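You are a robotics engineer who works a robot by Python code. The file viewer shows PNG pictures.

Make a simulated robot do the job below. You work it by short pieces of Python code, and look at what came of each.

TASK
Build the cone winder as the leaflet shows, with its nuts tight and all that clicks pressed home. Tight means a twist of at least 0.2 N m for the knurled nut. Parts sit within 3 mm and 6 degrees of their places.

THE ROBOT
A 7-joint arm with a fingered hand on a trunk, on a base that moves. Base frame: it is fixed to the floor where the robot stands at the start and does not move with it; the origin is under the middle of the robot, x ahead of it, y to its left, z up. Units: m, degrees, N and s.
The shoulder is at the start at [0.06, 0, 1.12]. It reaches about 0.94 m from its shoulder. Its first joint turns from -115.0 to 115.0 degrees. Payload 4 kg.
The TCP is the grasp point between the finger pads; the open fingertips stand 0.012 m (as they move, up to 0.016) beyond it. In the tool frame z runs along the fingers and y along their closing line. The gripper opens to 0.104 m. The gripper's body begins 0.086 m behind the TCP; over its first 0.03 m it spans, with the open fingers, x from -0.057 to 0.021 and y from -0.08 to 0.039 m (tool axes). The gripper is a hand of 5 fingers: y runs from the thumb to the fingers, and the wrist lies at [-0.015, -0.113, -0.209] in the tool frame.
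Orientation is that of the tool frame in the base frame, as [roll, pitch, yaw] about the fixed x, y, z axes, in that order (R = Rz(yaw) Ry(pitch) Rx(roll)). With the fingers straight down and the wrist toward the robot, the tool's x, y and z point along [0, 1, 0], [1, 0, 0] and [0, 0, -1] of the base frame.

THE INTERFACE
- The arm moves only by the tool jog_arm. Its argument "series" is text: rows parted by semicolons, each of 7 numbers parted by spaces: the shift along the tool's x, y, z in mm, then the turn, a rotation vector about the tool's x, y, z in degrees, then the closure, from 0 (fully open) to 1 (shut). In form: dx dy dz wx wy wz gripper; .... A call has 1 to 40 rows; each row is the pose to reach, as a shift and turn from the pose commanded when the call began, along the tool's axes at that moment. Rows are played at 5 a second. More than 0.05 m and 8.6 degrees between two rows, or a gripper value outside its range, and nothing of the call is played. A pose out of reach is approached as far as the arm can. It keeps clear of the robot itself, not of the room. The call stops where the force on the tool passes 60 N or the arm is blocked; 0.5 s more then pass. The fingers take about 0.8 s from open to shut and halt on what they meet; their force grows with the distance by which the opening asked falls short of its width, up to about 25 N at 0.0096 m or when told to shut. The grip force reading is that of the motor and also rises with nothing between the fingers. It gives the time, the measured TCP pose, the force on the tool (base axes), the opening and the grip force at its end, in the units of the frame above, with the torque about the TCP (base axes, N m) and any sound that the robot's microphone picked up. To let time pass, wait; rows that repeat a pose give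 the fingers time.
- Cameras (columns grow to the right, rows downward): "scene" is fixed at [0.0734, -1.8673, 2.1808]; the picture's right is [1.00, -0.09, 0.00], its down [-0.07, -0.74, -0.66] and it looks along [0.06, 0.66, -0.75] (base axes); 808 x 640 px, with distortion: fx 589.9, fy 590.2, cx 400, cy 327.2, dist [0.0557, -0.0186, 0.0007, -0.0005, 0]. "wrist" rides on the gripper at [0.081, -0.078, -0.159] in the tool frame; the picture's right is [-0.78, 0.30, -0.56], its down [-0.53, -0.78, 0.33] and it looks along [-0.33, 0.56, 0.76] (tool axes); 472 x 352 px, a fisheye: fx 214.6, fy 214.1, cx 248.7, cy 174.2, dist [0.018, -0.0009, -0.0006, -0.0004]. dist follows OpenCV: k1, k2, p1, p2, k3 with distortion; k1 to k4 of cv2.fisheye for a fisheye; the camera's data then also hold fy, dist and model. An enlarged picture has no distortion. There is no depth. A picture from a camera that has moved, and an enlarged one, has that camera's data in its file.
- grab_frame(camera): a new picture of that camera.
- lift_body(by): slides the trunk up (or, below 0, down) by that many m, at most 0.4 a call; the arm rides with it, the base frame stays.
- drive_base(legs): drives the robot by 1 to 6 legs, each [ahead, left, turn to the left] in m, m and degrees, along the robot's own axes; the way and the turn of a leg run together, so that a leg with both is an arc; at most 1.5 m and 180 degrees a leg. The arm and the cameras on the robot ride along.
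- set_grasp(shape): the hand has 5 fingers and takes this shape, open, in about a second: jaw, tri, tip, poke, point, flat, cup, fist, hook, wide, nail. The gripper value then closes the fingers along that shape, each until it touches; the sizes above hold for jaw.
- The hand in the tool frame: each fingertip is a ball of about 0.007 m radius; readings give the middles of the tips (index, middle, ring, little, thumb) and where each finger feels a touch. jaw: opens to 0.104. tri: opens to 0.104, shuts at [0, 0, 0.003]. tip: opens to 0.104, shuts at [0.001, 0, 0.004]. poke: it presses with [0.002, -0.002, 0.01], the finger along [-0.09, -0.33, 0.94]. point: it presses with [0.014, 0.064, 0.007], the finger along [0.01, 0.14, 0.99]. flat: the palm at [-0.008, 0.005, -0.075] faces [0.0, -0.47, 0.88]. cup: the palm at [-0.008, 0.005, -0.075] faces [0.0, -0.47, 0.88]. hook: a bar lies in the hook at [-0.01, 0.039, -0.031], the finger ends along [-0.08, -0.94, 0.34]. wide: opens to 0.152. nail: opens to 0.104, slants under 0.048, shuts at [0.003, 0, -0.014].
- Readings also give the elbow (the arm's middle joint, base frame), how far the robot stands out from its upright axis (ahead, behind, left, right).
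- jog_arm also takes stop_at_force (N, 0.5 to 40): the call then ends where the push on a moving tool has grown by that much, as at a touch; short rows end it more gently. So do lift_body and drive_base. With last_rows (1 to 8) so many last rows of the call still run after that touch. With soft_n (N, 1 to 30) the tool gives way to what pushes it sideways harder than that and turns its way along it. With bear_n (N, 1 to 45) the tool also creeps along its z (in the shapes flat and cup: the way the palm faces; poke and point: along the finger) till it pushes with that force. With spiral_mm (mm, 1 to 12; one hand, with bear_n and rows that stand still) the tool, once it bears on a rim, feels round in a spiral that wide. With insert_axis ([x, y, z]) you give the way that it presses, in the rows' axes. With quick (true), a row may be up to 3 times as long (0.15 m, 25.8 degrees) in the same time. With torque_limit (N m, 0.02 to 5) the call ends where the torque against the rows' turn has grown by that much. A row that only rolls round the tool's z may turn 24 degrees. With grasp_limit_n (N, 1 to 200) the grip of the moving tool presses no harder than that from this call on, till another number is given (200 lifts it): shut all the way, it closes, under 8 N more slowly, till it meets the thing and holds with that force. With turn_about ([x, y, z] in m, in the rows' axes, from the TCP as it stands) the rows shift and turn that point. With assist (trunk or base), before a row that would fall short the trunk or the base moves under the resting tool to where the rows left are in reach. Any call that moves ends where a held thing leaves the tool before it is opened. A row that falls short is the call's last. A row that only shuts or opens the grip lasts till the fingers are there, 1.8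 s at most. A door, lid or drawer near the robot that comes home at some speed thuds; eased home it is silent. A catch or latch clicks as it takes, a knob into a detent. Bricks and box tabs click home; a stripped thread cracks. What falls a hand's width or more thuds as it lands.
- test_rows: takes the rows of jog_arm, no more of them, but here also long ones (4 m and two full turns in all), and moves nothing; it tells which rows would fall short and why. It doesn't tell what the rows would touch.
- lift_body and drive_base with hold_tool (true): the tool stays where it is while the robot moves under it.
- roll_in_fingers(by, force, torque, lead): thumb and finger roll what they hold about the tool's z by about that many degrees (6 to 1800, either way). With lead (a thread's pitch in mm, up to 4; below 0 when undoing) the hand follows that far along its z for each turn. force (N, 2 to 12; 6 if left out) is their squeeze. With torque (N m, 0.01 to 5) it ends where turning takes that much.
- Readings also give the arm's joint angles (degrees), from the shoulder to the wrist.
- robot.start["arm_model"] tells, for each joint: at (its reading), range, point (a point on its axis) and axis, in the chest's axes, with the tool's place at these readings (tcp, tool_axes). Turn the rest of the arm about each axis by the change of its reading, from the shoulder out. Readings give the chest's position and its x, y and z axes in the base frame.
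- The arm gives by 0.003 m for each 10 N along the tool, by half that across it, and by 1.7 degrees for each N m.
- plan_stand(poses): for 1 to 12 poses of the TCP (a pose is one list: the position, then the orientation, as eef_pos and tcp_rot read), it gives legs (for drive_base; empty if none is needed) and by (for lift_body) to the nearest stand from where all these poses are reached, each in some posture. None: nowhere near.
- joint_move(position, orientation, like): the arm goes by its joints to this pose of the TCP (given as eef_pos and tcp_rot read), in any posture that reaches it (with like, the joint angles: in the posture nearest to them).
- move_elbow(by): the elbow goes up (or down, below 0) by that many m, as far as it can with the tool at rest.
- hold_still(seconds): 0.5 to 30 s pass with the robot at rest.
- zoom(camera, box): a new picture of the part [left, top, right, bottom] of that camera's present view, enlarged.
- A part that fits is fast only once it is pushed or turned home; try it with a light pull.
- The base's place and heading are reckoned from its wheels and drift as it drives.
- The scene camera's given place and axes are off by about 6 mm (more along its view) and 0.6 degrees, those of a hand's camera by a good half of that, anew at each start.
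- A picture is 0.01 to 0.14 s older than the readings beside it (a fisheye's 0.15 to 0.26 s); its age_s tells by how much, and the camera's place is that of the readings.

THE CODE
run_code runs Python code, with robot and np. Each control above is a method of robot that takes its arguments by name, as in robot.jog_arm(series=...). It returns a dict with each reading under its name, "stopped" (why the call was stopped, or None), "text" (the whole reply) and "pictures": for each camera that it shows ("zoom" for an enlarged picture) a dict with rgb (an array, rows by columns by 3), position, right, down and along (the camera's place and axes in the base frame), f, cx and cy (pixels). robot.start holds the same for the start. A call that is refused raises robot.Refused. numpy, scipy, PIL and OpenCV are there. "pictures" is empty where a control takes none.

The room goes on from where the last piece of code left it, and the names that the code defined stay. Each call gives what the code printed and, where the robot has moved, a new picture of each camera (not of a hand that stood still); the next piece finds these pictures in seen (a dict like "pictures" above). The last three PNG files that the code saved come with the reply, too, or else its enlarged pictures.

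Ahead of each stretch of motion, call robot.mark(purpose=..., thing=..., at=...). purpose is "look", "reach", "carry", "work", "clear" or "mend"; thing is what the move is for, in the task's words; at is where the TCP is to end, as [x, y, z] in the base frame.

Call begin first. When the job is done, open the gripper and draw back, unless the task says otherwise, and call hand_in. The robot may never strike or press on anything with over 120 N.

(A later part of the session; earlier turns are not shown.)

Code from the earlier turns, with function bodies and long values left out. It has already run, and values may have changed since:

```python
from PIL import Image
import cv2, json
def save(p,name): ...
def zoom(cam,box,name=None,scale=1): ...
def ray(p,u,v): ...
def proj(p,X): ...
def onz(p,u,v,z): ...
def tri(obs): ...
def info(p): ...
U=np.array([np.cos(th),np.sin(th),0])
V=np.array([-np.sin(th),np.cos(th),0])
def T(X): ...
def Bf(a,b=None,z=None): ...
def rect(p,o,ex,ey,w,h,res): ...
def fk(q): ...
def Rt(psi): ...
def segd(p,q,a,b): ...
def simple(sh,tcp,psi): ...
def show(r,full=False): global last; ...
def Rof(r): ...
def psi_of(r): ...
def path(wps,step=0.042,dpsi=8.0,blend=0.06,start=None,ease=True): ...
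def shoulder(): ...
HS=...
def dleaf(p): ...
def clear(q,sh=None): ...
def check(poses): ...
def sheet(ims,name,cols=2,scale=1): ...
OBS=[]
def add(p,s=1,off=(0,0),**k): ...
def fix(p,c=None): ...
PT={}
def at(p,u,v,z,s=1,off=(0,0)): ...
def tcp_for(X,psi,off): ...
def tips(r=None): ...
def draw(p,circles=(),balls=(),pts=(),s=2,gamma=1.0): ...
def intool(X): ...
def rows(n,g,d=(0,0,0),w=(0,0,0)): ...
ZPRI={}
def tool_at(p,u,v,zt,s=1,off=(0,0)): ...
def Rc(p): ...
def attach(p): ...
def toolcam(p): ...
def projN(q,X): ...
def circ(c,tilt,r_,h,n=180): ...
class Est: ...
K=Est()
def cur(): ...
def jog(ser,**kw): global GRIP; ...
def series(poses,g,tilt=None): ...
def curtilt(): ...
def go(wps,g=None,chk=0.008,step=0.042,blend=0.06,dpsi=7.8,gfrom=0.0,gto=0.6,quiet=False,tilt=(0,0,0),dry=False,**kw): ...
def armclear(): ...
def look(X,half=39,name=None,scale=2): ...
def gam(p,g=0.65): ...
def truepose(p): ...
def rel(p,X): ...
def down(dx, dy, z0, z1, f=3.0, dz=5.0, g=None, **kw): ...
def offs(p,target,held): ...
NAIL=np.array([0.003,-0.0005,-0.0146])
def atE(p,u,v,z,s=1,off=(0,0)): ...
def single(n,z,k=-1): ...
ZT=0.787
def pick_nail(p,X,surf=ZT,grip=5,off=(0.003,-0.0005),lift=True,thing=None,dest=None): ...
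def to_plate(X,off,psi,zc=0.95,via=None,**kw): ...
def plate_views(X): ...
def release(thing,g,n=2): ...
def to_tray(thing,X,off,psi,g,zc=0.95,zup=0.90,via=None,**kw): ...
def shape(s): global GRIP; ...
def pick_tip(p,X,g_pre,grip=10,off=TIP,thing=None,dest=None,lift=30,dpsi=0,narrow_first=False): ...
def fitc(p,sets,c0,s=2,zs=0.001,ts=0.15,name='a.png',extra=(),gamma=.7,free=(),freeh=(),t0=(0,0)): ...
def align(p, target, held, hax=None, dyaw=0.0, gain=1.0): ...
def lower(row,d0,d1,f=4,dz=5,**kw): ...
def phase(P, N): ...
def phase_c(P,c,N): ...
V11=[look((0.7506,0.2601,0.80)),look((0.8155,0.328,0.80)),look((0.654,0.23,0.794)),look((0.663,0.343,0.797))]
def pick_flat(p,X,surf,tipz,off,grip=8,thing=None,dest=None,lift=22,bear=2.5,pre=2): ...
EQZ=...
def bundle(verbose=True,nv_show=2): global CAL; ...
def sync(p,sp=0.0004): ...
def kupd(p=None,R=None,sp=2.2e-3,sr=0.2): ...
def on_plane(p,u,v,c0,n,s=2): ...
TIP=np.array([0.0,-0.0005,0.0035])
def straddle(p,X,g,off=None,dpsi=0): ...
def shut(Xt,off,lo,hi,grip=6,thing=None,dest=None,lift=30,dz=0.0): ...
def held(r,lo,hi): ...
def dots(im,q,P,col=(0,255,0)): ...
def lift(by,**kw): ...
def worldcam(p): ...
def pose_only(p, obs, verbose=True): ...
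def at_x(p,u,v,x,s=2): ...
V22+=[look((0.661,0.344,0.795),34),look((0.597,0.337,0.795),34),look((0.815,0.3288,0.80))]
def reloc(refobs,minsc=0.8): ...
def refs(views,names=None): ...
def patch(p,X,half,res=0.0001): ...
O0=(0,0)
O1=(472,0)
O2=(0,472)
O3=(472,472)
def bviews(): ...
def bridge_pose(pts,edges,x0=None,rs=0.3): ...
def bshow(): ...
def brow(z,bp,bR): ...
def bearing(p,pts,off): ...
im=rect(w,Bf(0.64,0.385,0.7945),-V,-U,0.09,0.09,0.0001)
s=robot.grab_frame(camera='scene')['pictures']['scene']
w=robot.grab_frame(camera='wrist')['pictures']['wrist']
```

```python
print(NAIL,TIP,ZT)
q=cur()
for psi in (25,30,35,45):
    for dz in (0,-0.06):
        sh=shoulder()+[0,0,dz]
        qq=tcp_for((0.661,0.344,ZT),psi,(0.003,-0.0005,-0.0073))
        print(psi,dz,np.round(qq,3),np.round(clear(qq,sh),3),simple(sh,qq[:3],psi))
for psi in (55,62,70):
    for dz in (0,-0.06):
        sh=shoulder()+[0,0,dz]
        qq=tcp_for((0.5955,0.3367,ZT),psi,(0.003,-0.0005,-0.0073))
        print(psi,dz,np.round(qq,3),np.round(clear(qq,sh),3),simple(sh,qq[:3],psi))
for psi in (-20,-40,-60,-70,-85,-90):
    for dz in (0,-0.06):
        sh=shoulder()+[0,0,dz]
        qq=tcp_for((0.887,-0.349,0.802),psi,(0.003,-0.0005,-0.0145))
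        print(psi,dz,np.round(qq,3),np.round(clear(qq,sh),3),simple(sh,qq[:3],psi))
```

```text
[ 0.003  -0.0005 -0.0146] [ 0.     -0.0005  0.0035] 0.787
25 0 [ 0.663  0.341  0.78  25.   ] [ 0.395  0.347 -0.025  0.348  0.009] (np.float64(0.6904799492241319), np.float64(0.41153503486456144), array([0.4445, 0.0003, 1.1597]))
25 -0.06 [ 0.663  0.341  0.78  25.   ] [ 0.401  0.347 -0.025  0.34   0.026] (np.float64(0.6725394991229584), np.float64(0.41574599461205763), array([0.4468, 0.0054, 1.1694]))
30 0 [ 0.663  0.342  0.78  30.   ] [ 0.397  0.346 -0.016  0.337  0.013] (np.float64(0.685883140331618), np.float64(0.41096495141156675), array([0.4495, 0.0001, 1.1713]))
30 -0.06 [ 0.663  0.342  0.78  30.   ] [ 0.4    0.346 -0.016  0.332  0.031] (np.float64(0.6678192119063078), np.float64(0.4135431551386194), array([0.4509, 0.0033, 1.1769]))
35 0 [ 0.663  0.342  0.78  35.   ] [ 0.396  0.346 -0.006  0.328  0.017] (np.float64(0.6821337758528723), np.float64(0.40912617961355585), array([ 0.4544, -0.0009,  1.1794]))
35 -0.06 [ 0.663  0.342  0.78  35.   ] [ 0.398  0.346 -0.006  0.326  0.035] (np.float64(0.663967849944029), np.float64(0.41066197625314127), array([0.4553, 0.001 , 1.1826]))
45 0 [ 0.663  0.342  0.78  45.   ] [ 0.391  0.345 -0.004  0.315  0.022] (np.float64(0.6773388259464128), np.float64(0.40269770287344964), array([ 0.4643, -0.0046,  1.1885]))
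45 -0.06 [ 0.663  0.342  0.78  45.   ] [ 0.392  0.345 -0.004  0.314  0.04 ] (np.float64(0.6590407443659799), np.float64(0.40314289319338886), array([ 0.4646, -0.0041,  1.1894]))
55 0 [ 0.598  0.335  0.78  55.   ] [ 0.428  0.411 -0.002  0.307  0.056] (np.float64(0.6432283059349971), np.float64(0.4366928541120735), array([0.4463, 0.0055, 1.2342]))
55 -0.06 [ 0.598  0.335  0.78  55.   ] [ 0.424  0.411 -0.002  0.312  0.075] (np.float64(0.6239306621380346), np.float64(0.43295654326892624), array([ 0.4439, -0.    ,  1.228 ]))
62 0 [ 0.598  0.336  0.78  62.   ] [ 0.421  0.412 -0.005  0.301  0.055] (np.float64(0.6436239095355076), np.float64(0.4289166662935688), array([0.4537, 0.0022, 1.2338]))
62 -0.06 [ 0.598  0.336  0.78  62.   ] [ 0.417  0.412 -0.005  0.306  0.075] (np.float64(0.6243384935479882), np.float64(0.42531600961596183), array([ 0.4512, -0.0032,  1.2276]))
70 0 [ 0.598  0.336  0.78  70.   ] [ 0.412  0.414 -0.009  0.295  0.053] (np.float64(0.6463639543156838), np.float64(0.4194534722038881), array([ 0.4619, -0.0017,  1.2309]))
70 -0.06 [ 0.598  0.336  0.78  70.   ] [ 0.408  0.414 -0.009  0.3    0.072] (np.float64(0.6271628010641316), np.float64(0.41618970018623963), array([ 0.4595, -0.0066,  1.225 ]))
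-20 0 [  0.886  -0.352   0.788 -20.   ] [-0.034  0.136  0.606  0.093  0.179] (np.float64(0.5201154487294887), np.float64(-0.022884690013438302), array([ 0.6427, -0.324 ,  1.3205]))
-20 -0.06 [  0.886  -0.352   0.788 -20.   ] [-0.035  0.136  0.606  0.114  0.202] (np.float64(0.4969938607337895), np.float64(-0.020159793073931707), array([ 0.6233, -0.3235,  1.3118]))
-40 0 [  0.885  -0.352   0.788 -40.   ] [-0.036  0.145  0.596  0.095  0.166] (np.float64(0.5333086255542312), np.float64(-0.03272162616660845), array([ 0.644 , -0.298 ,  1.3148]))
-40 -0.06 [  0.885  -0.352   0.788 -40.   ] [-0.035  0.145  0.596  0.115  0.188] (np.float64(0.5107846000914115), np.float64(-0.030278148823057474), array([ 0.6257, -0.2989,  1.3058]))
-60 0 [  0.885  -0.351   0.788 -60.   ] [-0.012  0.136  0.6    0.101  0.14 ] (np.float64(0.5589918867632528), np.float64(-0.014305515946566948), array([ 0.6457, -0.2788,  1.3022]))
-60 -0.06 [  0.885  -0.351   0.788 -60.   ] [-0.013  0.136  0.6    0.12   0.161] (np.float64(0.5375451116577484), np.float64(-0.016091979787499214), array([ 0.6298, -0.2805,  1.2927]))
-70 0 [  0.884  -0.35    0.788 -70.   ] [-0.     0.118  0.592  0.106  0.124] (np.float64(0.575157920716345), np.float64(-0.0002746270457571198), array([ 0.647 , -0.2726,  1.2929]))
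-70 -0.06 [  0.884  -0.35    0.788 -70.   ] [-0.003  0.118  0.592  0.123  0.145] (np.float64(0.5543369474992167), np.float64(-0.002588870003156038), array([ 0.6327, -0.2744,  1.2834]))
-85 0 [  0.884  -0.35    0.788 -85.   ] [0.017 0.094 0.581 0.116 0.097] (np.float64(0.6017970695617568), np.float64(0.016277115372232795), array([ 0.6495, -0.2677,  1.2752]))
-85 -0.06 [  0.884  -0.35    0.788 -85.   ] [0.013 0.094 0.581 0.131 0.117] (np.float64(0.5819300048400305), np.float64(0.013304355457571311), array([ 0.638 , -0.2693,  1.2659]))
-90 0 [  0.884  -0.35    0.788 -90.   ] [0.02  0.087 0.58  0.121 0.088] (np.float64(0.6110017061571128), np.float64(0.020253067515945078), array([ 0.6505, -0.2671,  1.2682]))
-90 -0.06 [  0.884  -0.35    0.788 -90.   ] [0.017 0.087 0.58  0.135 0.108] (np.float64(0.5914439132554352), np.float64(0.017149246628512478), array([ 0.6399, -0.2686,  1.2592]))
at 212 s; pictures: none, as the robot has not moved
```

```python
NB=np.array([0.003,-0.0005,-0.0073])
q=cur(); X=(0.661,0.344,0.7875); q2=tcp_for(X,35,NB); q2[2]+=0.030+0.06
wp=[(q[0],q[1],0.93,q[3]),(0.93,-0.15,0.96,6),(q2[0]+0.03,q2[1]-0.04,0.93,33),q2]
go(wp,g=0.615,dry=True)
P=path(wp)
for x in P: print(np.round(x,3),np.round(clear(x),3))
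```

```text
rows 26 min leaf/back/left/cup/reach [ 0.019  0.059 -0.006  0.07   0.042] [ 0  0 25  7 25]
every row is in reach
fingertips at the last pose, as now bent (base frame): [[0.505, 0.585, 0.883], [0.495, 0.552, 0.916], [0.507, 0.54, 0.926], [0.516, 0.533, 0.933], [0.472, 0.534, 0.884]]
[ 0.957 -0.494  0.843 -1.816] [0.019 0.059 0.763 0.111 0.105]
[ 0.957 -0.494  0.879 -1.815] [0.039 0.059 0.76  0.106 0.114]
[ 0.956 -0.48   0.917 -1.502] [0.064 0.06  0.749 0.09  0.127]
[ 0.953 -0.443  0.934 -0.658] [0.07  0.062 0.718 0.08  0.142]
[ 0.95  -0.401  0.938  0.284] [0.069 0.065 0.678 0.075 0.154]
[ 0.946 -0.36   0.942  1.227] [0.068 0.068 0.638 0.072 0.164]
[ 0.943 -0.318  0.945  2.17 ] [0.067 0.071 0.597 0.071 0.17 ]
[ 0.94  -0.277  0.949  3.113] [0.067 0.074 0.557 0.07  0.174]
[ 0.937 -0.235  0.953  4.056] [0.071 0.077 0.517 0.071 0.174]
[ 0.933 -0.194  0.956  5.034] [0.086 0.081 0.477 0.073 0.172]
[ 0.925 -0.153  0.958  6.392] [0.107 0.089 0.438 0.076 0.171]
[ 0.91  -0.114  0.957  8.208] [0.13  0.102 0.402 0.083 0.174]
[ 0.892 -0.077  0.955 10.373] [0.154 0.121 0.368 0.092 0.178]
[ 0.872 -0.04   0.953 12.578] [0.182 0.139 0.335 0.103 0.18 ]
[ 0.853 -0.003  0.95  14.783] [0.213 0.158 0.302 0.115 0.179]
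[ 0.834  0.034  0.948 16.989] [0.245 0.177 0.268 0.127 0.175]
[ 0.814  0.071  0.945 19.194] [0.28  0.196 0.235 0.14  0.169]
[ 0.795  0.108  0.943 21.399] [0.315 0.215 0.202 0.154 0.159]
[ 0.776  0.145  0.94  23.605] [0.351 0.234 0.169 0.168 0.148]
[ 0.756  0.182  0.938 25.81 ] [0.38  0.253 0.137 0.183 0.134]
[ 0.737  0.218  0.936 28.016] [0.406 0.273 0.104 0.199 0.117]
[ 0.717  0.255  0.933 30.219] [0.428 0.292 0.071 0.215 0.099]
[ 0.698  0.291  0.924 32.31 ] [0.443 0.311 0.039 0.235 0.079]
[ 0.679  0.32   0.902 33.924] [0.441 0.33  0.013 0.261 0.06 ]
[ 0.668  0.335  0.88  34.679] [ 0.436  0.341 -0.001  0.279  0.048]
[ 0.663  0.342  0.87  35.   ] [ 0.434  0.346 -0.006  0.285  0.042]
at 212 s; pictures: scene, wrist
```

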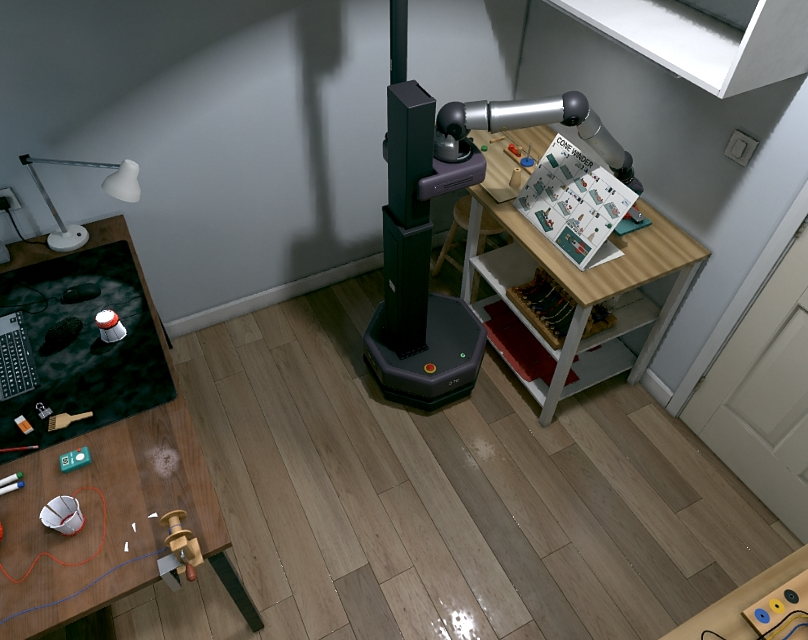

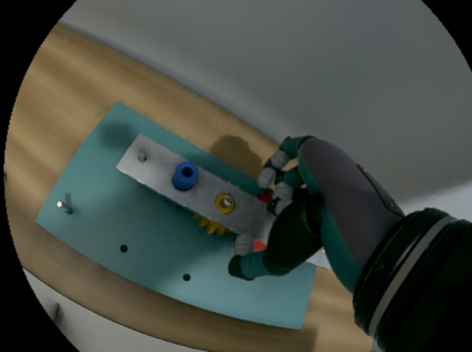

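```python
q=cur(); X=(0.661,0.344,0.7875); q2=tcp_for(X,38,NB); q2[2]+=0.030+0.06
robot.mark(purpose='reach',thing='steel disc',at=Bf(tcp_for(X,38,NB)[:3]).tolist())
wp=[(q[0],q[1],0.93,q[3]),(0.93,-0.15,0.96,8),(q2[0]+0.03,q2[1]-0.045,0.93,37),q2]
r=go(wp,g=0.615,chk=-0.008,gfrom=0.3)
r=lift(-0.06)
D1=[look((0.661,0.344,0.795)),look(PT['nut3']),look((0.5955,0.3367,0.795)),look((0.70,0.39,0.785),60)]
sheet(D1,'a.png')
print(tips())
```

```text
rows 26 min leaf/back/left/cup/reach [ 0.019  0.059 -0.001  0.07   0.044] [ 0  0 25  7 25]
t 218.4 T [0.6601 0.3423 0.8683] psi 38.0 zax [-0.002 -0.004] F [0.4 0.6 0.1] M [-0.02  0.04 -0.02] op 0.041 gf 0.1 stop None
   est [ 0.6618  0.3421  0.8693 38.0005] innov mm [-3.2  0.4 -1.9]
   q [-74.1, 83.5, -26.5, 42.7, 8.7, 24.4, 32.9] elbow [0.3999 0.0196 1.2626] ideal [ 0.4553 -0.0017  1.2723] armclear 0.480
t 219.6 T [0.6622 0.3428 0.8093] psi 38.0 zax [-0.    -0.002] F [ 0.3 -0.1  0.7] M [ 0.   -0.02  0.01] op 0.041 gf 0.1 stop None
   est [ 0.662   0.3425  0.8093 38.0003] sh [ 0.3057 -0.3121  1.1627]
(array([ 0.0007,  0.0269, -0.0139]), array([ 0.0016, -0.0275, -0.0149]), array([ 0.0011, -0.0003, -0.0144]))
at 220 s; pictures: scene, wrist, a.png
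```

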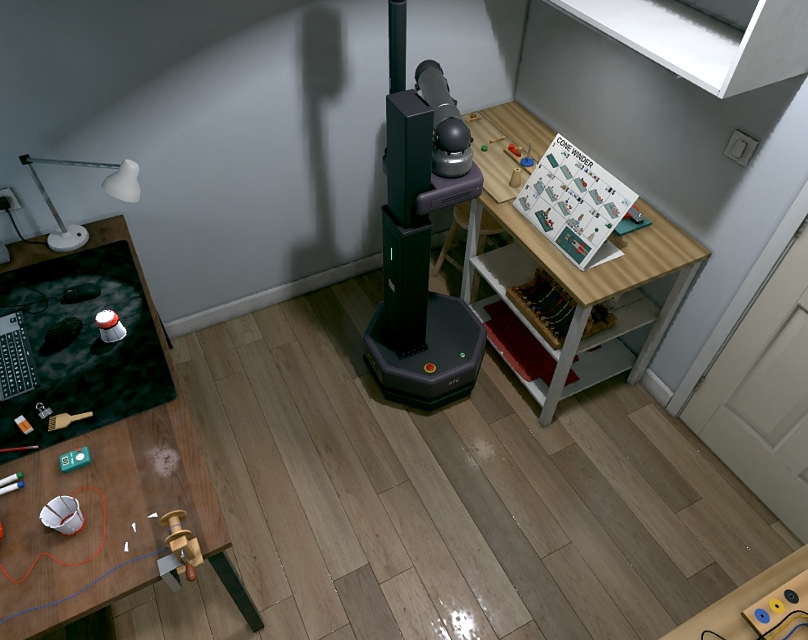

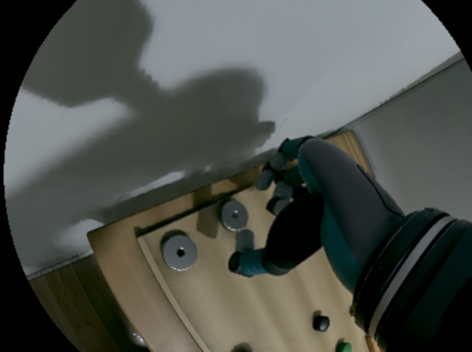

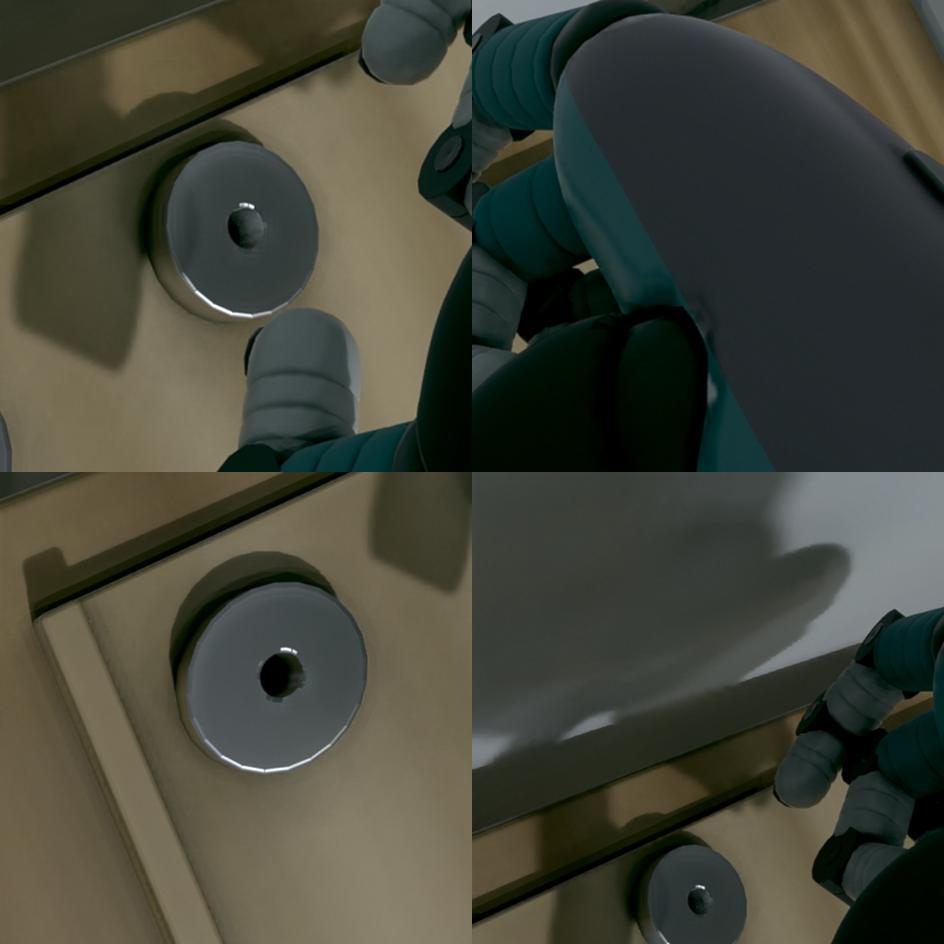

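```python
D1b=[look(PT['black'],24),look(PT['nut2'],30),look((0.717,0.078,0.80),24),look((0.661,0.344,0.795),24)]
sheet([gam(p,0.7) for p in D1b],'a.png')
print([ (n,len({tuple(o[0]['tcp']) for o in OBS if o[1]==n})) for n in ('black','nut2','disc2','disc1','nut3','green')], ZPRI, EQZ)
```

```text
[('black', 2), ('nut2', 2), ('disc2', 3), ('disc1', 2), ('nut3', 6), ('green', 1)] {'sp1': (0.795, 0.003), 'sp3': (0.795, 0.0005), 'disc2': (0.795, 0.002)} [['cBL', 'cFL', 'cBR', 'cFR', 'h1', 'h2'], ['blue_t', 'yel_t', 'red_t'], ['sL_t', 'sR_t'], ['bh1', 'bh2', 'bh3', 'bh4', 'bh5', 'bc1', 'bc2', 'bc3', 'bc4'], ['nut1', 'nut2', 'nut3'], ['sleeve1', 'sleeve2'], ['sp1', 'sp2', 'sp3'], ['disc1', 'disc2']]
at 220 s; pictures: a.png
```

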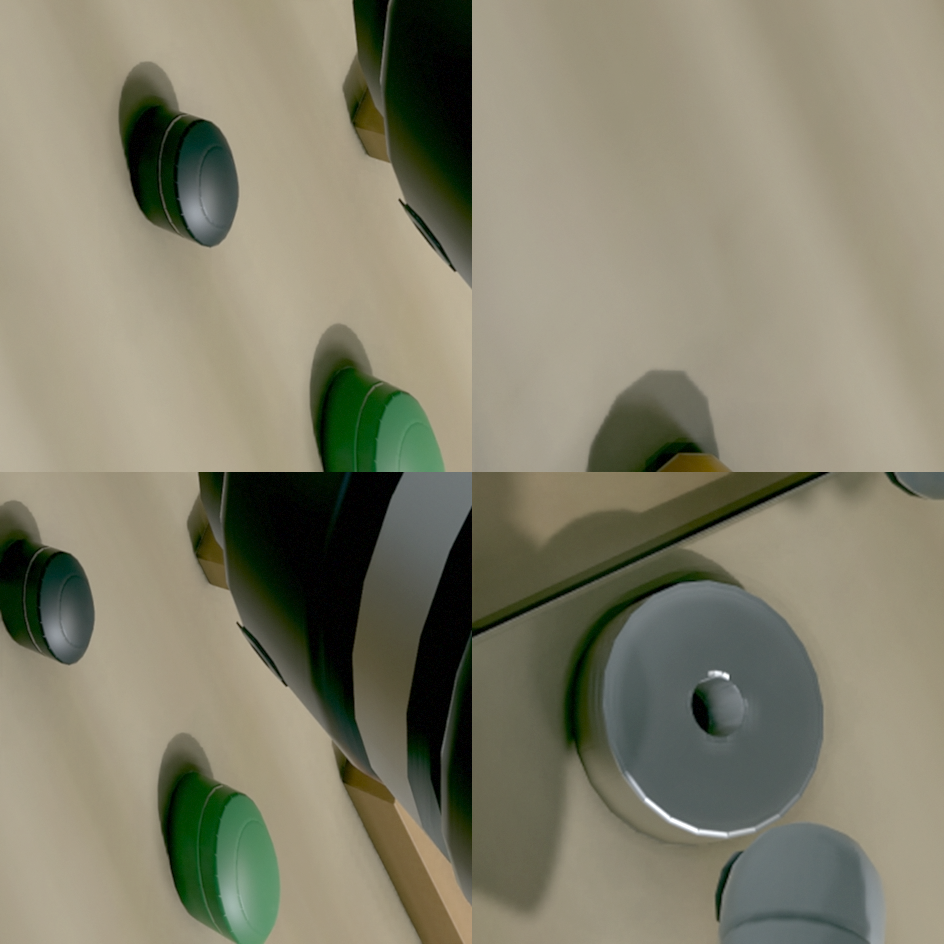

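```python
add(D1b[3],1,O3,disc2=(717,707)); add(D1[2],1,O2,disc1=(281,676)); add(D1b[0],1,O0,black=(216,186)); add(D1b[2],1,O2,green=(252,859))
bundle(['disc1','disc2','black','green'],1); sync(D1b[3])
print(rel(D1b[3],PT['disc2'])*1000)
pts=np.array([(700,581),(740,588),(775,611),(803,647),(820,692),(822,735),(807,783),(775,815),(725,834),(680,828),(640,800),(612,757),(603,705),(612,652),(634,613),(664,589)])-O3
c,ax=fitc(D1b[3],[(0.015,0,pts)],rel(D1b[3],PT['disc2']),s=1,zs=0.002,ts=0.01,free=(0,))
```

```text
cal mm [ 0.894  -1.6054 -0.4656] deg [ 0.0146  0.035  -0.1101] sd [0.39 0.43 0.57] [0.05 0.06 0.07] rms mm 0.24 tool [0.95 0.49 0.46 0.71] cost 109.3
  view [0.6629 0.3423 0.8101] E mm [-1.6  1.2  3.7] deg [-0.01  0.   -0.22] res [0.1 0.1 0.4 0.4]
  black [0.7021 0.1628 0.8013] [0.6 0.6 0.8] [0.2 0.1 0.4]
  disc1 [0.5951 0.3368 0.7936] [0.7 0.6 0.7] [0.3 0.1 0.1]
  disc2 [0.6612 0.344  0.7938] [0.7 0.6 0.7] [0.  0.1 0.3 0.1]
  green [0.7203 0.0818 0.8018] [0.6 0.6 0.8] [0.2 0.4]
[ 0.5987  0.3122 20.0532]
centre mm [ 0.73  0.34 20.05] axis [0.    0.018 1.   ] rms px 1.32 r,h [(15.06, 0.0)]
at 220 s; pictures: a.png
```

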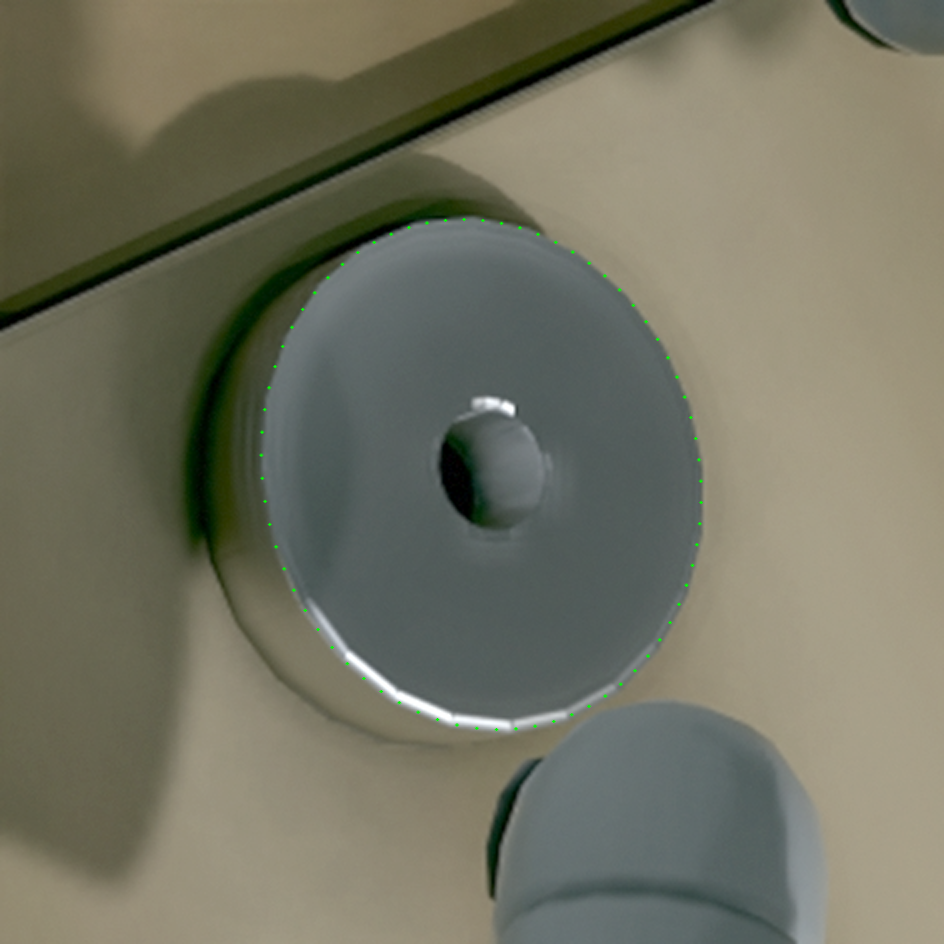

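```python
p=D1b[3]
r=pick_nail(p,PT['disc2'],surf=PT['disc2'][2]-0.008,grip=5,off=(0.0016,-0.0003),lift=False)
print(r['text'])
if held(r,0.026,0.036):
    robot.mark(purpose='carry',thing='steel disc',at=Bf(tcp_for((0.887,-0.349,0.802),-88,NAIL)[:3]).tolist())
    r=jog('0 0 -6 0 0 0 1; 0 0 -14 0 0 0 1; 0 0 -22 0 0 0 1'); print(tips(),r.get('touch'),held(r,0.026,0.036))
H1=look(T(K.p+K.R@np.array([0.002,0,-0.012])),30,'a.png')
```

```text
shift tool mm [-1.09  0.58] gap 35.4
t 220.7 T [0.6627 0.3404 0.7798] psi 38.1 zax [-0.    -0.002] F [-2.2 -3.3 10.6] M [-0.    0.02 -0.03] op 0.0409 gf 0.0 stop None
   est [ 0.6624  0.3428  0.7804 37.9496] innov mm [ 0.3 -2.5 -0.7]
t 222.4 T [0.6627 0.3412 0.7811] psi 38.1 zax [-0.001 -0.005] F [-0.3  0.3  0.5] M [ 0.04 -0.01 -0.01] op 0.0267 gf 5.2 stop None
   est [ 0.6624  0.3427  0.7811 38.0555] innov mm [ 0.3 -1.6  0.7]
    (array([ 0.0024,  0.0186, -0.0139]), array([ 0.0019, -0.0211, -0.0148]), array([ 0.0022, -0.0013, -0.0143])) [[0.0055, 0.014, -0.0105], None, None, None, [0.0011, -0.0141, -0.0155]] [0.11, -0.59, 4.63]
clock: 222.4
eef_pos: [0.4915, 0.5603, 0.7811]
tcp_rot: [-179.8, 0.2, 149.6]
contact_force: [-0.4, 0.2, 0.5]
mean force: [0.11, -0.59, 4.63]
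torque: [0.04, 0.01, -0.01]
opening: 0.0267
gripper_force: 5.2
shape: nail
fingertips: [[0.0024, 0.0186, -0.0139], [-0.0094, -0.004, -0.0467], [-0.0252, -0.0069, -0.0545], [-0.0367, -0.0084, -0.0623], [0.0019, -0.0211, -0.0148]]
touch: [[0.0055, 0.014, -0.0105], -, -, -, [0.0011, -0.0141, -0.0155]]
joint angles: [-73.8, 87.7, -27.9, 39.6, 10.2, 23.6, 33.6]
elbow: [0.37, 0.167, 1.1776]
joints allow a turn about the tool's z of: [30.0, -60.0]
trunk travel left (down, up): [-0.744, 0.246]
robot x, y, heading: [0.342, -0.2046, 21.3]
stands out: [0.472, 0.276, 0.703, 0.276]
chest position: [0.3443, -0.2009, 1.1648]
chest axes: [[0.9311, 0.3648, -0.0009], [-0.3648, 0.9311, -0.0028], [-0.0002, 0.0029, 1.0]]
t 223.6 T [0.6618 0.3403 0.8016] psi 38.1 zax [ 0.    -0.006] F [ 0.9 -0.1  0. ] M [-0.01  0.02 -0.03] op 0.0223 gf 5.4 stop None
   est [ 0.6624  0.3425  0.8023 38.0746] innov mm [-0.6 -2.4 -1.5]
(array([ 0.0014,  0.0181, -0.0137]), array([ 0.0032, -0.021 , -0.0151]), array([ 0.0023, -0.0014, -0.0144])) [[0.0031, 0.0141, -0.0134], None, None, None, [0.0019, -0.0149, -0.0122]] True
at 224 s; pictures: scene, wrist, a.png
```

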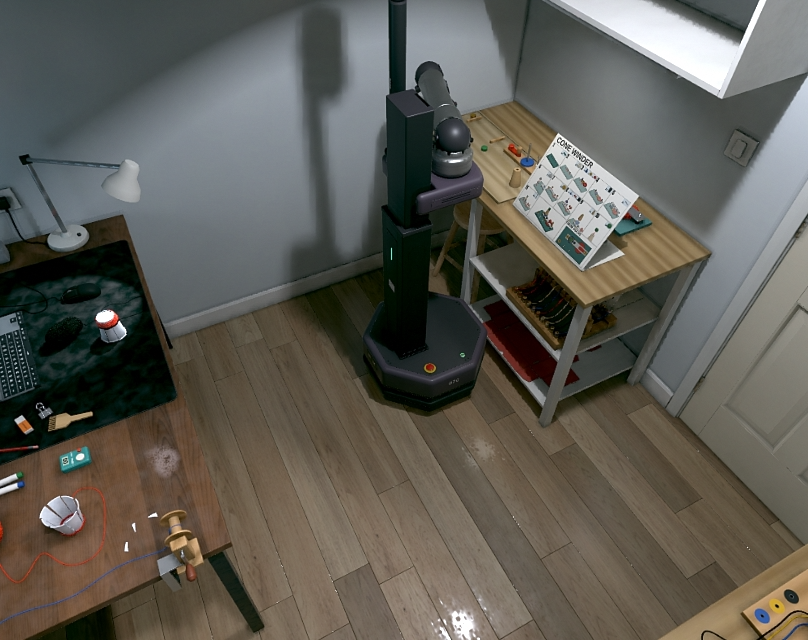

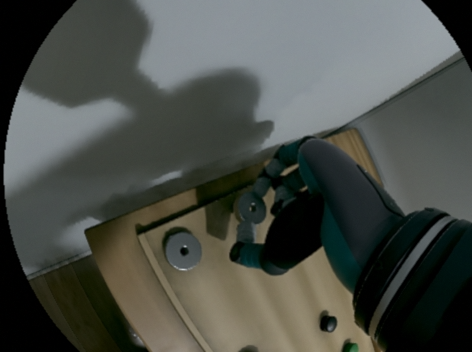

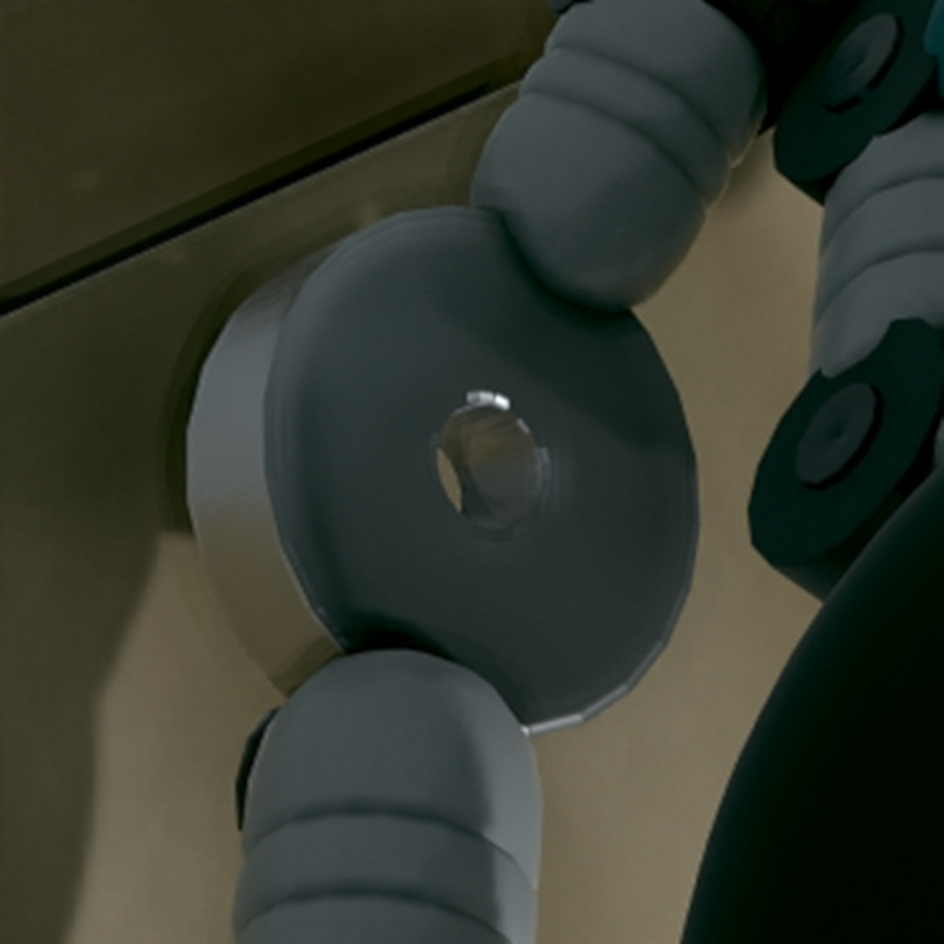

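```python
top=[(440,208),(380,221),(335,247),(296,297),(272,360),(265,430),(272,505),(292,570),(318,618),(580,720),(630,686),(668,637),(692,573),(698,505),(692,440),(672,372),(645,322)]
bot=[(240,305),(205,362),(188,430),(189,500),(205,570),(240,640),(272,682)]
hole=[(440,440),(443,475),(462,512),(497,529),(528,516),(541,480),(534,440),(510,411),(480,403),(452,415)]
c1,ax1=fitc(H1,[(0.015,0,top),(0.015,0.008,bot),(0.0037,0,hole)],np.array([0.002,-0.001,-0.0135]),s=2,zs=0.002,free=(2,),freeh=())
Xs=np.r_[PT['ten_t'][:2],PT['ten_t'][2]+0.008+0.004]
q=tcp_for(Xs,-88,c1); c=cur()
wp=[(c[0]+0.015,c[1]-0.02,0.90,c[3]-2),(0.90,-0.08,0.96,-62),(q[0]+0.012,q[1]+0.04,0.885,-88),q]
go(wp,dry=True)
for x in path(wp): print(np.round(x,3),np.round(clear(x),3))
```

```text
centre mm [  2.89  -0.66 -13.92] axis [0.017 0.015 1.   ] rms px 0.64 r,h [(15.0, 0.0), (15.0, 8.0), (3.56, 0.0)]
rows 24 min leaf/back/left/cup/reach [0.032 0.082 0.002 0.115 0.049] [23 20  0 18  0]
every row is in reach
fingertips at the last pose, as now bent (base frame): [[0.959, -0.019, 0.836], [0.941, -0.004, 0.88], [0.925, -0.007, 0.887], [0.914, -0.012, 0.892], [0.944, 0.018, 0.838]]
[ 0.665  0.339  0.82  37.729] [0.411 0.344 0.002 0.302 0.049]
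[ 0.67   0.332  0.853 37.031] [0.419 0.339 0.007 0.289 0.059]
[ 0.681  0.314  0.887 33.722] [0.427 0.328 0.018 0.273 0.071]
[ 0.699  0.284  0.905 26.618] [0.43  0.311 0.036 0.256 0.086]
[ 0.716  0.252  0.911 18.905] [0.424 0.294 0.054 0.245 0.097]
[ 0.734  0.22   0.915 11.192] [0.414 0.278 0.072 0.233 0.106]
[0.751 0.189 0.92  3.478] [0.403 0.263 0.092 0.221 0.113]
[ 0.769  0.157  0.925 -4.235] [0.381 0.247 0.113 0.209 0.118]
[  0.786   0.125   0.929 -11.948] [0.348 0.233 0.136 0.196 0.12 ]
[  0.804   0.094   0.934 -19.661] [0.317 0.218 0.161 0.183 0.12 ]
[  0.821   0.062   0.939 -27.375] [0.286 0.204 0.187 0.17  0.117]
[  0.839   0.03    0.944 -35.088] [0.256 0.189 0.215 0.156 0.112]
[  0.856  -0.001   0.948 -42.801] [0.229 0.175 0.246 0.144 0.106]
[  0.874  -0.033   0.953 -50.515] [0.204 0.162 0.278 0.132 0.096]
[  0.889  -0.069   0.954 -58.171] [0.177 0.135 0.317 0.123 0.089]
[  0.897  -0.108   0.949 -64.712] [0.149 0.115 0.355 0.118 0.089]
[  0.899  -0.147   0.938 -69.57 ] [0.122 0.105 0.389 0.116 0.097]
[  0.898  -0.185   0.926 -73.925] [0.1   0.098 0.424 0.116 0.104]
[  0.897  -0.224   0.913 -78.281] [0.087 0.091 0.459 0.115 0.109]
[  0.897  -0.262   0.9   -82.611] [0.074 0.085 0.495 0.115 0.112]
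[  0.895  -0.299   0.883 -86.233] [0.07  0.081 0.53  0.118 0.114]
[  0.89   -0.328   0.856 -87.983] [0.064 0.083 0.559 0.119 0.116]
[  0.886  -0.343   0.832 -88.   ] [0.042 0.088 0.574 0.121 0.118]
[  0.884  -0.35    0.822 -88.   ] [0.032 0.09  0.58  0.122 0.119]
at 224 s; pictures: scene, wrist, a.png
```

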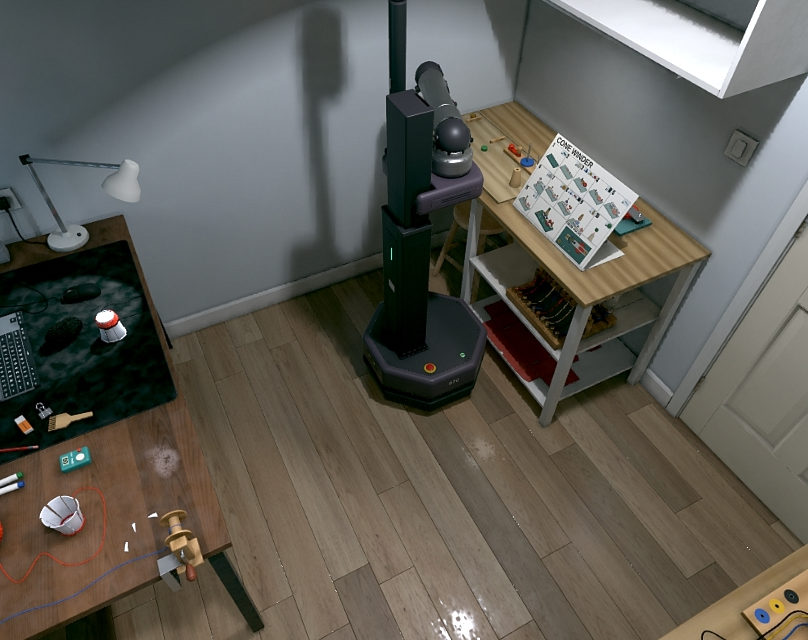

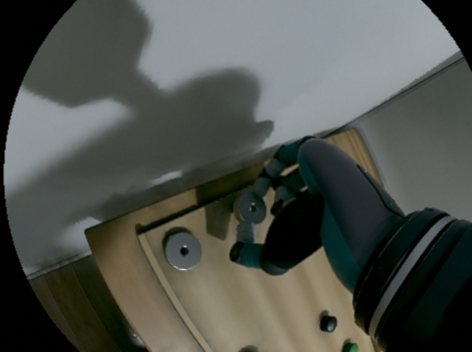

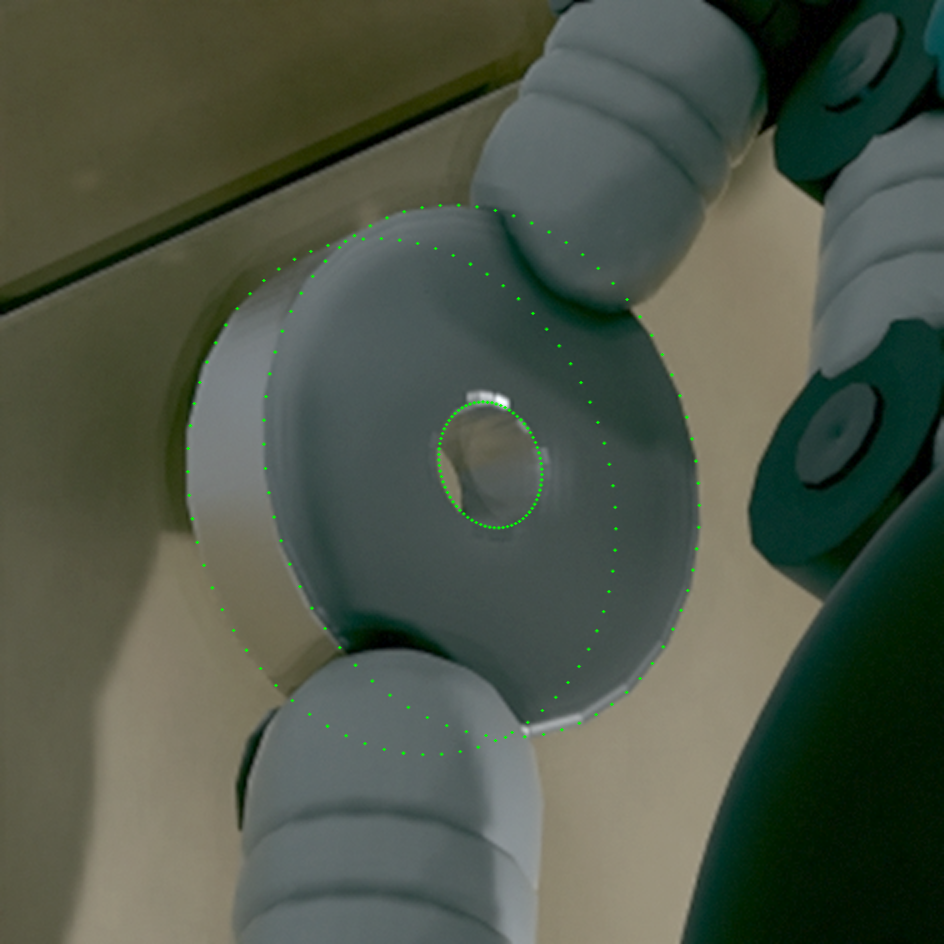

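```python
q[2]+=0.003
wp=[(c[0]+0.015,c[1]-0.02,0.90,c[3]-2),(0.90,-0.08,0.96,-62),(q[0]+0.008,q[1]+0.035,0.885,-88),q]
r=go(wp,chk=0.0); print(tips(),r.get('touch'))
T1=[look(T(K.p+K.R@np.array([0.003,0,-0.007])),30),look(PT['cBL'],24),look(PT['sL_t'],24),look(PT['h1'],30),look(PT['cFL'],24),look(PT['blue_t'],30),look(PT['cBR'],24),look(PT['h2'],24)]
sheet(T1[:4],'a.png'); sheet(T1[4:],'b.png')
```

```text
rows 24 min leaf/back/left/cup/reach [0.034 0.085 0.002 0.115 0.049] [23 20  0 18  0]
t 228.9 T [ 0.8824 -0.3508  0.8278] psi -87.9 zax [-0.003 -0.002] F [ 0.3  0.6 -0.4] M [-0.04 -0.02 -0.01] op 0.0221 gf 4.5 stop None
   est [  0.8833  -0.3502   0.8265 -87.9497] innov mm [-1.5 -1.1  2.6]
   q [-36.6, 83.2, -55.7, 69.1, 26.0, 51.4, 87.7] elbow [ 0.5871 -0.1092  1.2061] ideal [ 0.6288 -0.2704  1.2923] armclear 0.045
(array([ 0.0027,  0.0181, -0.0144]), array([ 0.0021, -0.0206, -0.0136]), array([ 0.0024, -0.0012, -0.014 ])) [[0.0023, 0.0132, -0.0131], None, None, None, [0.0005, -0.0155, -0.0133]]
at 229 s; pictures: scene, wrist, a.png, b.png
```

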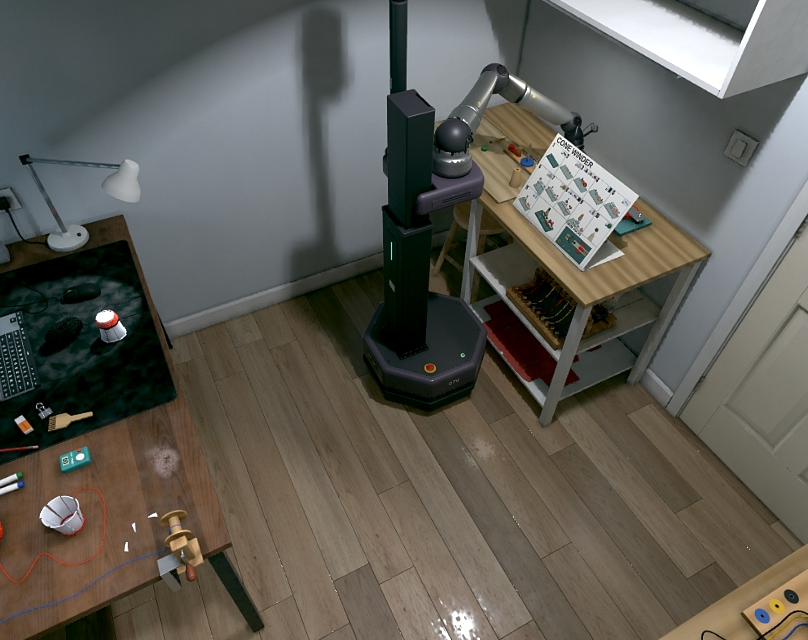

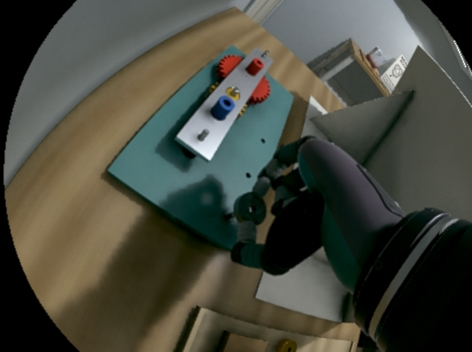

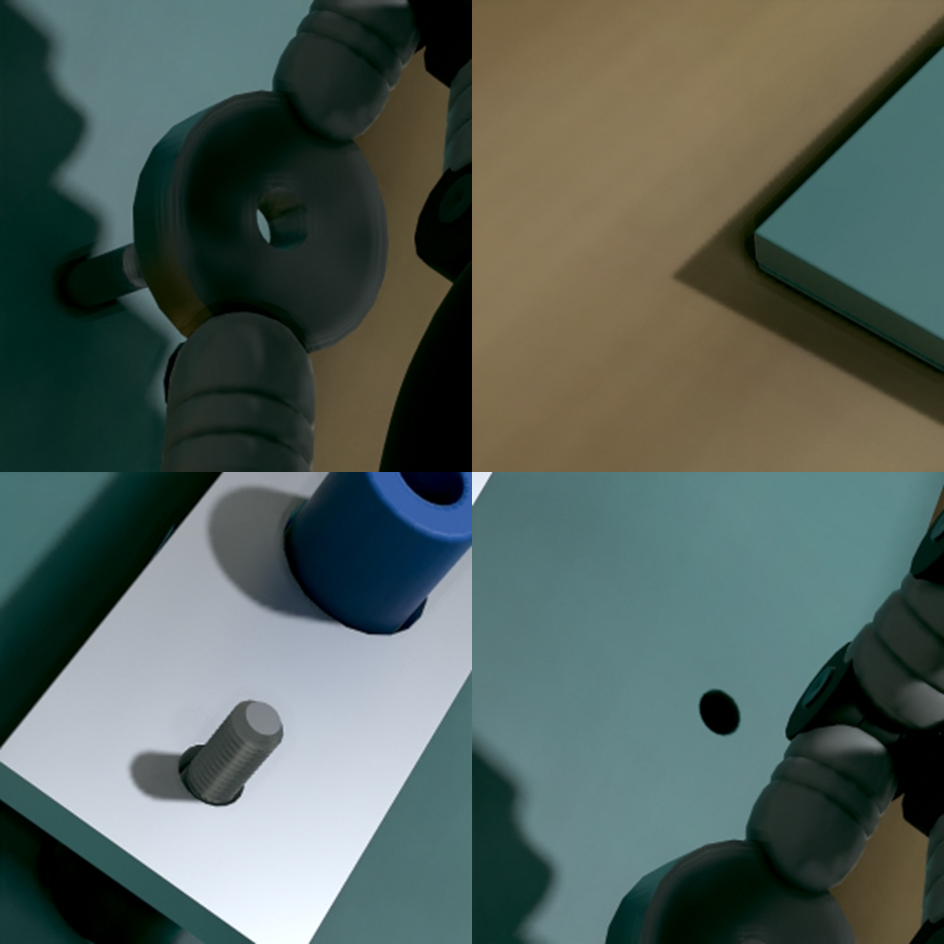

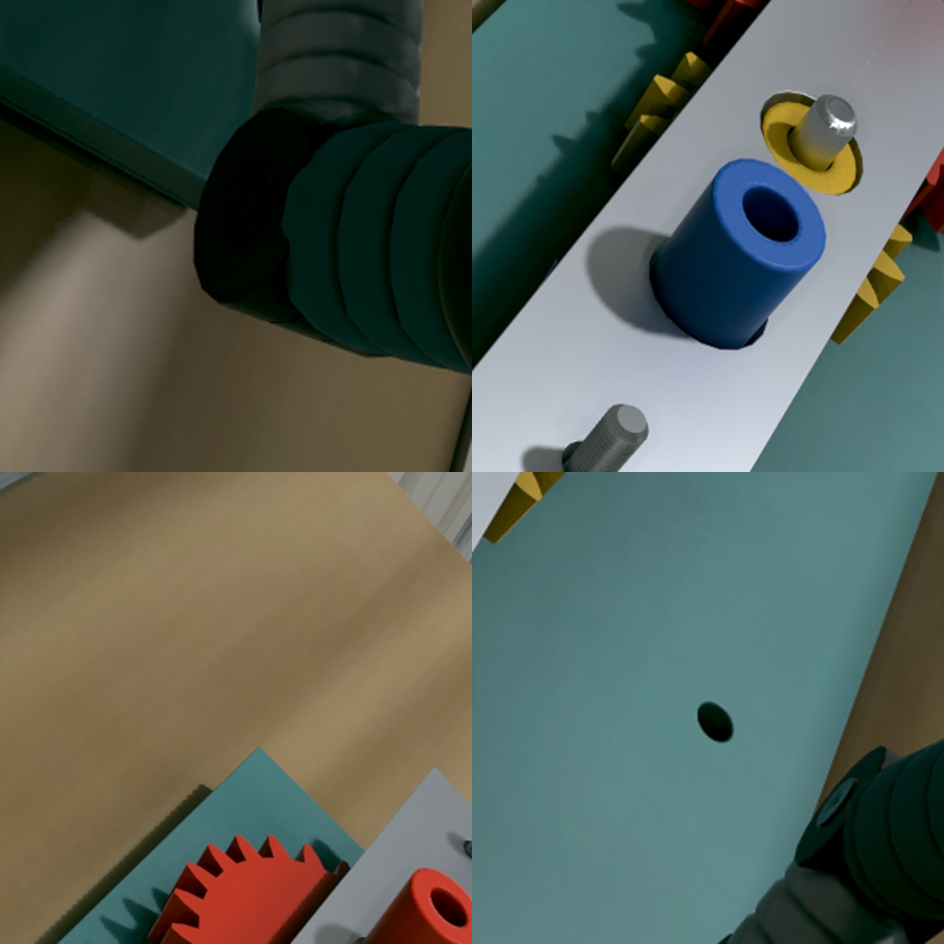

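```python
add(T1[1],1,O1,cBL=(756,232)); add(T1[2],1,O2,sL_t=(262,718)); add(T1[3],1,O3,h1=(719.5,712)); add(T1[5],1,O1,yel_t=(837,109)); add(T1[6],1,O2,cBR=(258,747)); add(T1[7],1,O3,h2=(715.5,722))
bundle(['ten_t','sL_t','h1','h2'],1); sync(T1[0])
print('stud top in tool',rel(T1[0],PT['ten_t'])*1000)
H=look(T(K.p+K.R@np.array([0.003,0,-0.007])),30); T1h=H
im=cv2.resize(gam(H,0.55) if isinstance(gam(H,0.55),np.ndarray) else gam(H,0.55)['rgb'],None,fx=2,fy=2,interpolation=cv2.INTER_CUBIC)
q_=toolcam(H)
def dots(im,P,col):
    for u in P: cv2.circle(im,tuple(np.round(((u+.5)*2-.5)*8).astype(int).tolist()),8,col,-1,cv2.LINE_AA,3)
t1=(-ax1[1],ax1[0])
for r_,h in [(0.015,0),(0.015,0.008),(0.00356,0)]: dots(im,projN(q_,circ(c1,t1,r_,h,72)),(0,255,0))
for z in (0.794,0.81,PT['ten_t'][2]): dots(im,projN(q_,circ(rel(H,np.r_[PT['ten_t'][:2],z]),(0,0),0.003,0,36)),(255,0,0))
Image.fromarray(im).save('a.png')
```

```text
cal mm [ 0.8657 -1.6488 -0.4788] deg [ 0.0026  0.0464 -0.1099] sd [0.39 0.43 0.56] [0.05 0.06 0.07] rms mm 0.24 tool [0.95 0.48 0.45 0.7 ] cost 112.2
  view [ 0.8836 -0.3501  0.8274] E mm [0.1 0.5 0.5] deg [-0.07 -0.03  0.  ] res [0.  0.1 0.1 0.4 0.2 0.2]
  h1 [ 0.8829 -0.4092  0.7941] [0.5 0.6 0.7] [0.3 0.1 0.9 0.1 0.1 0.1 0.2 0.1 0.1 0.1 0.2 0.2 0.1 0.  0.1 0.2 0.1]
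  h2 [ 0.8828 -0.4713  0.7942] [0.5 0.6 0.7] [0.5 0.1 0.7 0.1 0.2 0.1 0.1 0.2 0.1 0.1 0.1 0.2]
  sL_t [ 0.955  -0.3892  0.8383] [0.5 0.6 0.7] [0.1 0.5 0.2 0.1 0.1 0.  0.1 0.3 0.4 0.  0.1 0.1 0.1]
  ten_t [ 0.8868 -0.349   0.8242] [0.5 0.6 0.7] [0.1 0.4 0.4 0.1 0.2 0.  0.2 0.2 0.  0.1]
stud top in tool [ 3.1061 -0.5192  3.7701]
at 229 s; pictures: a.png
```

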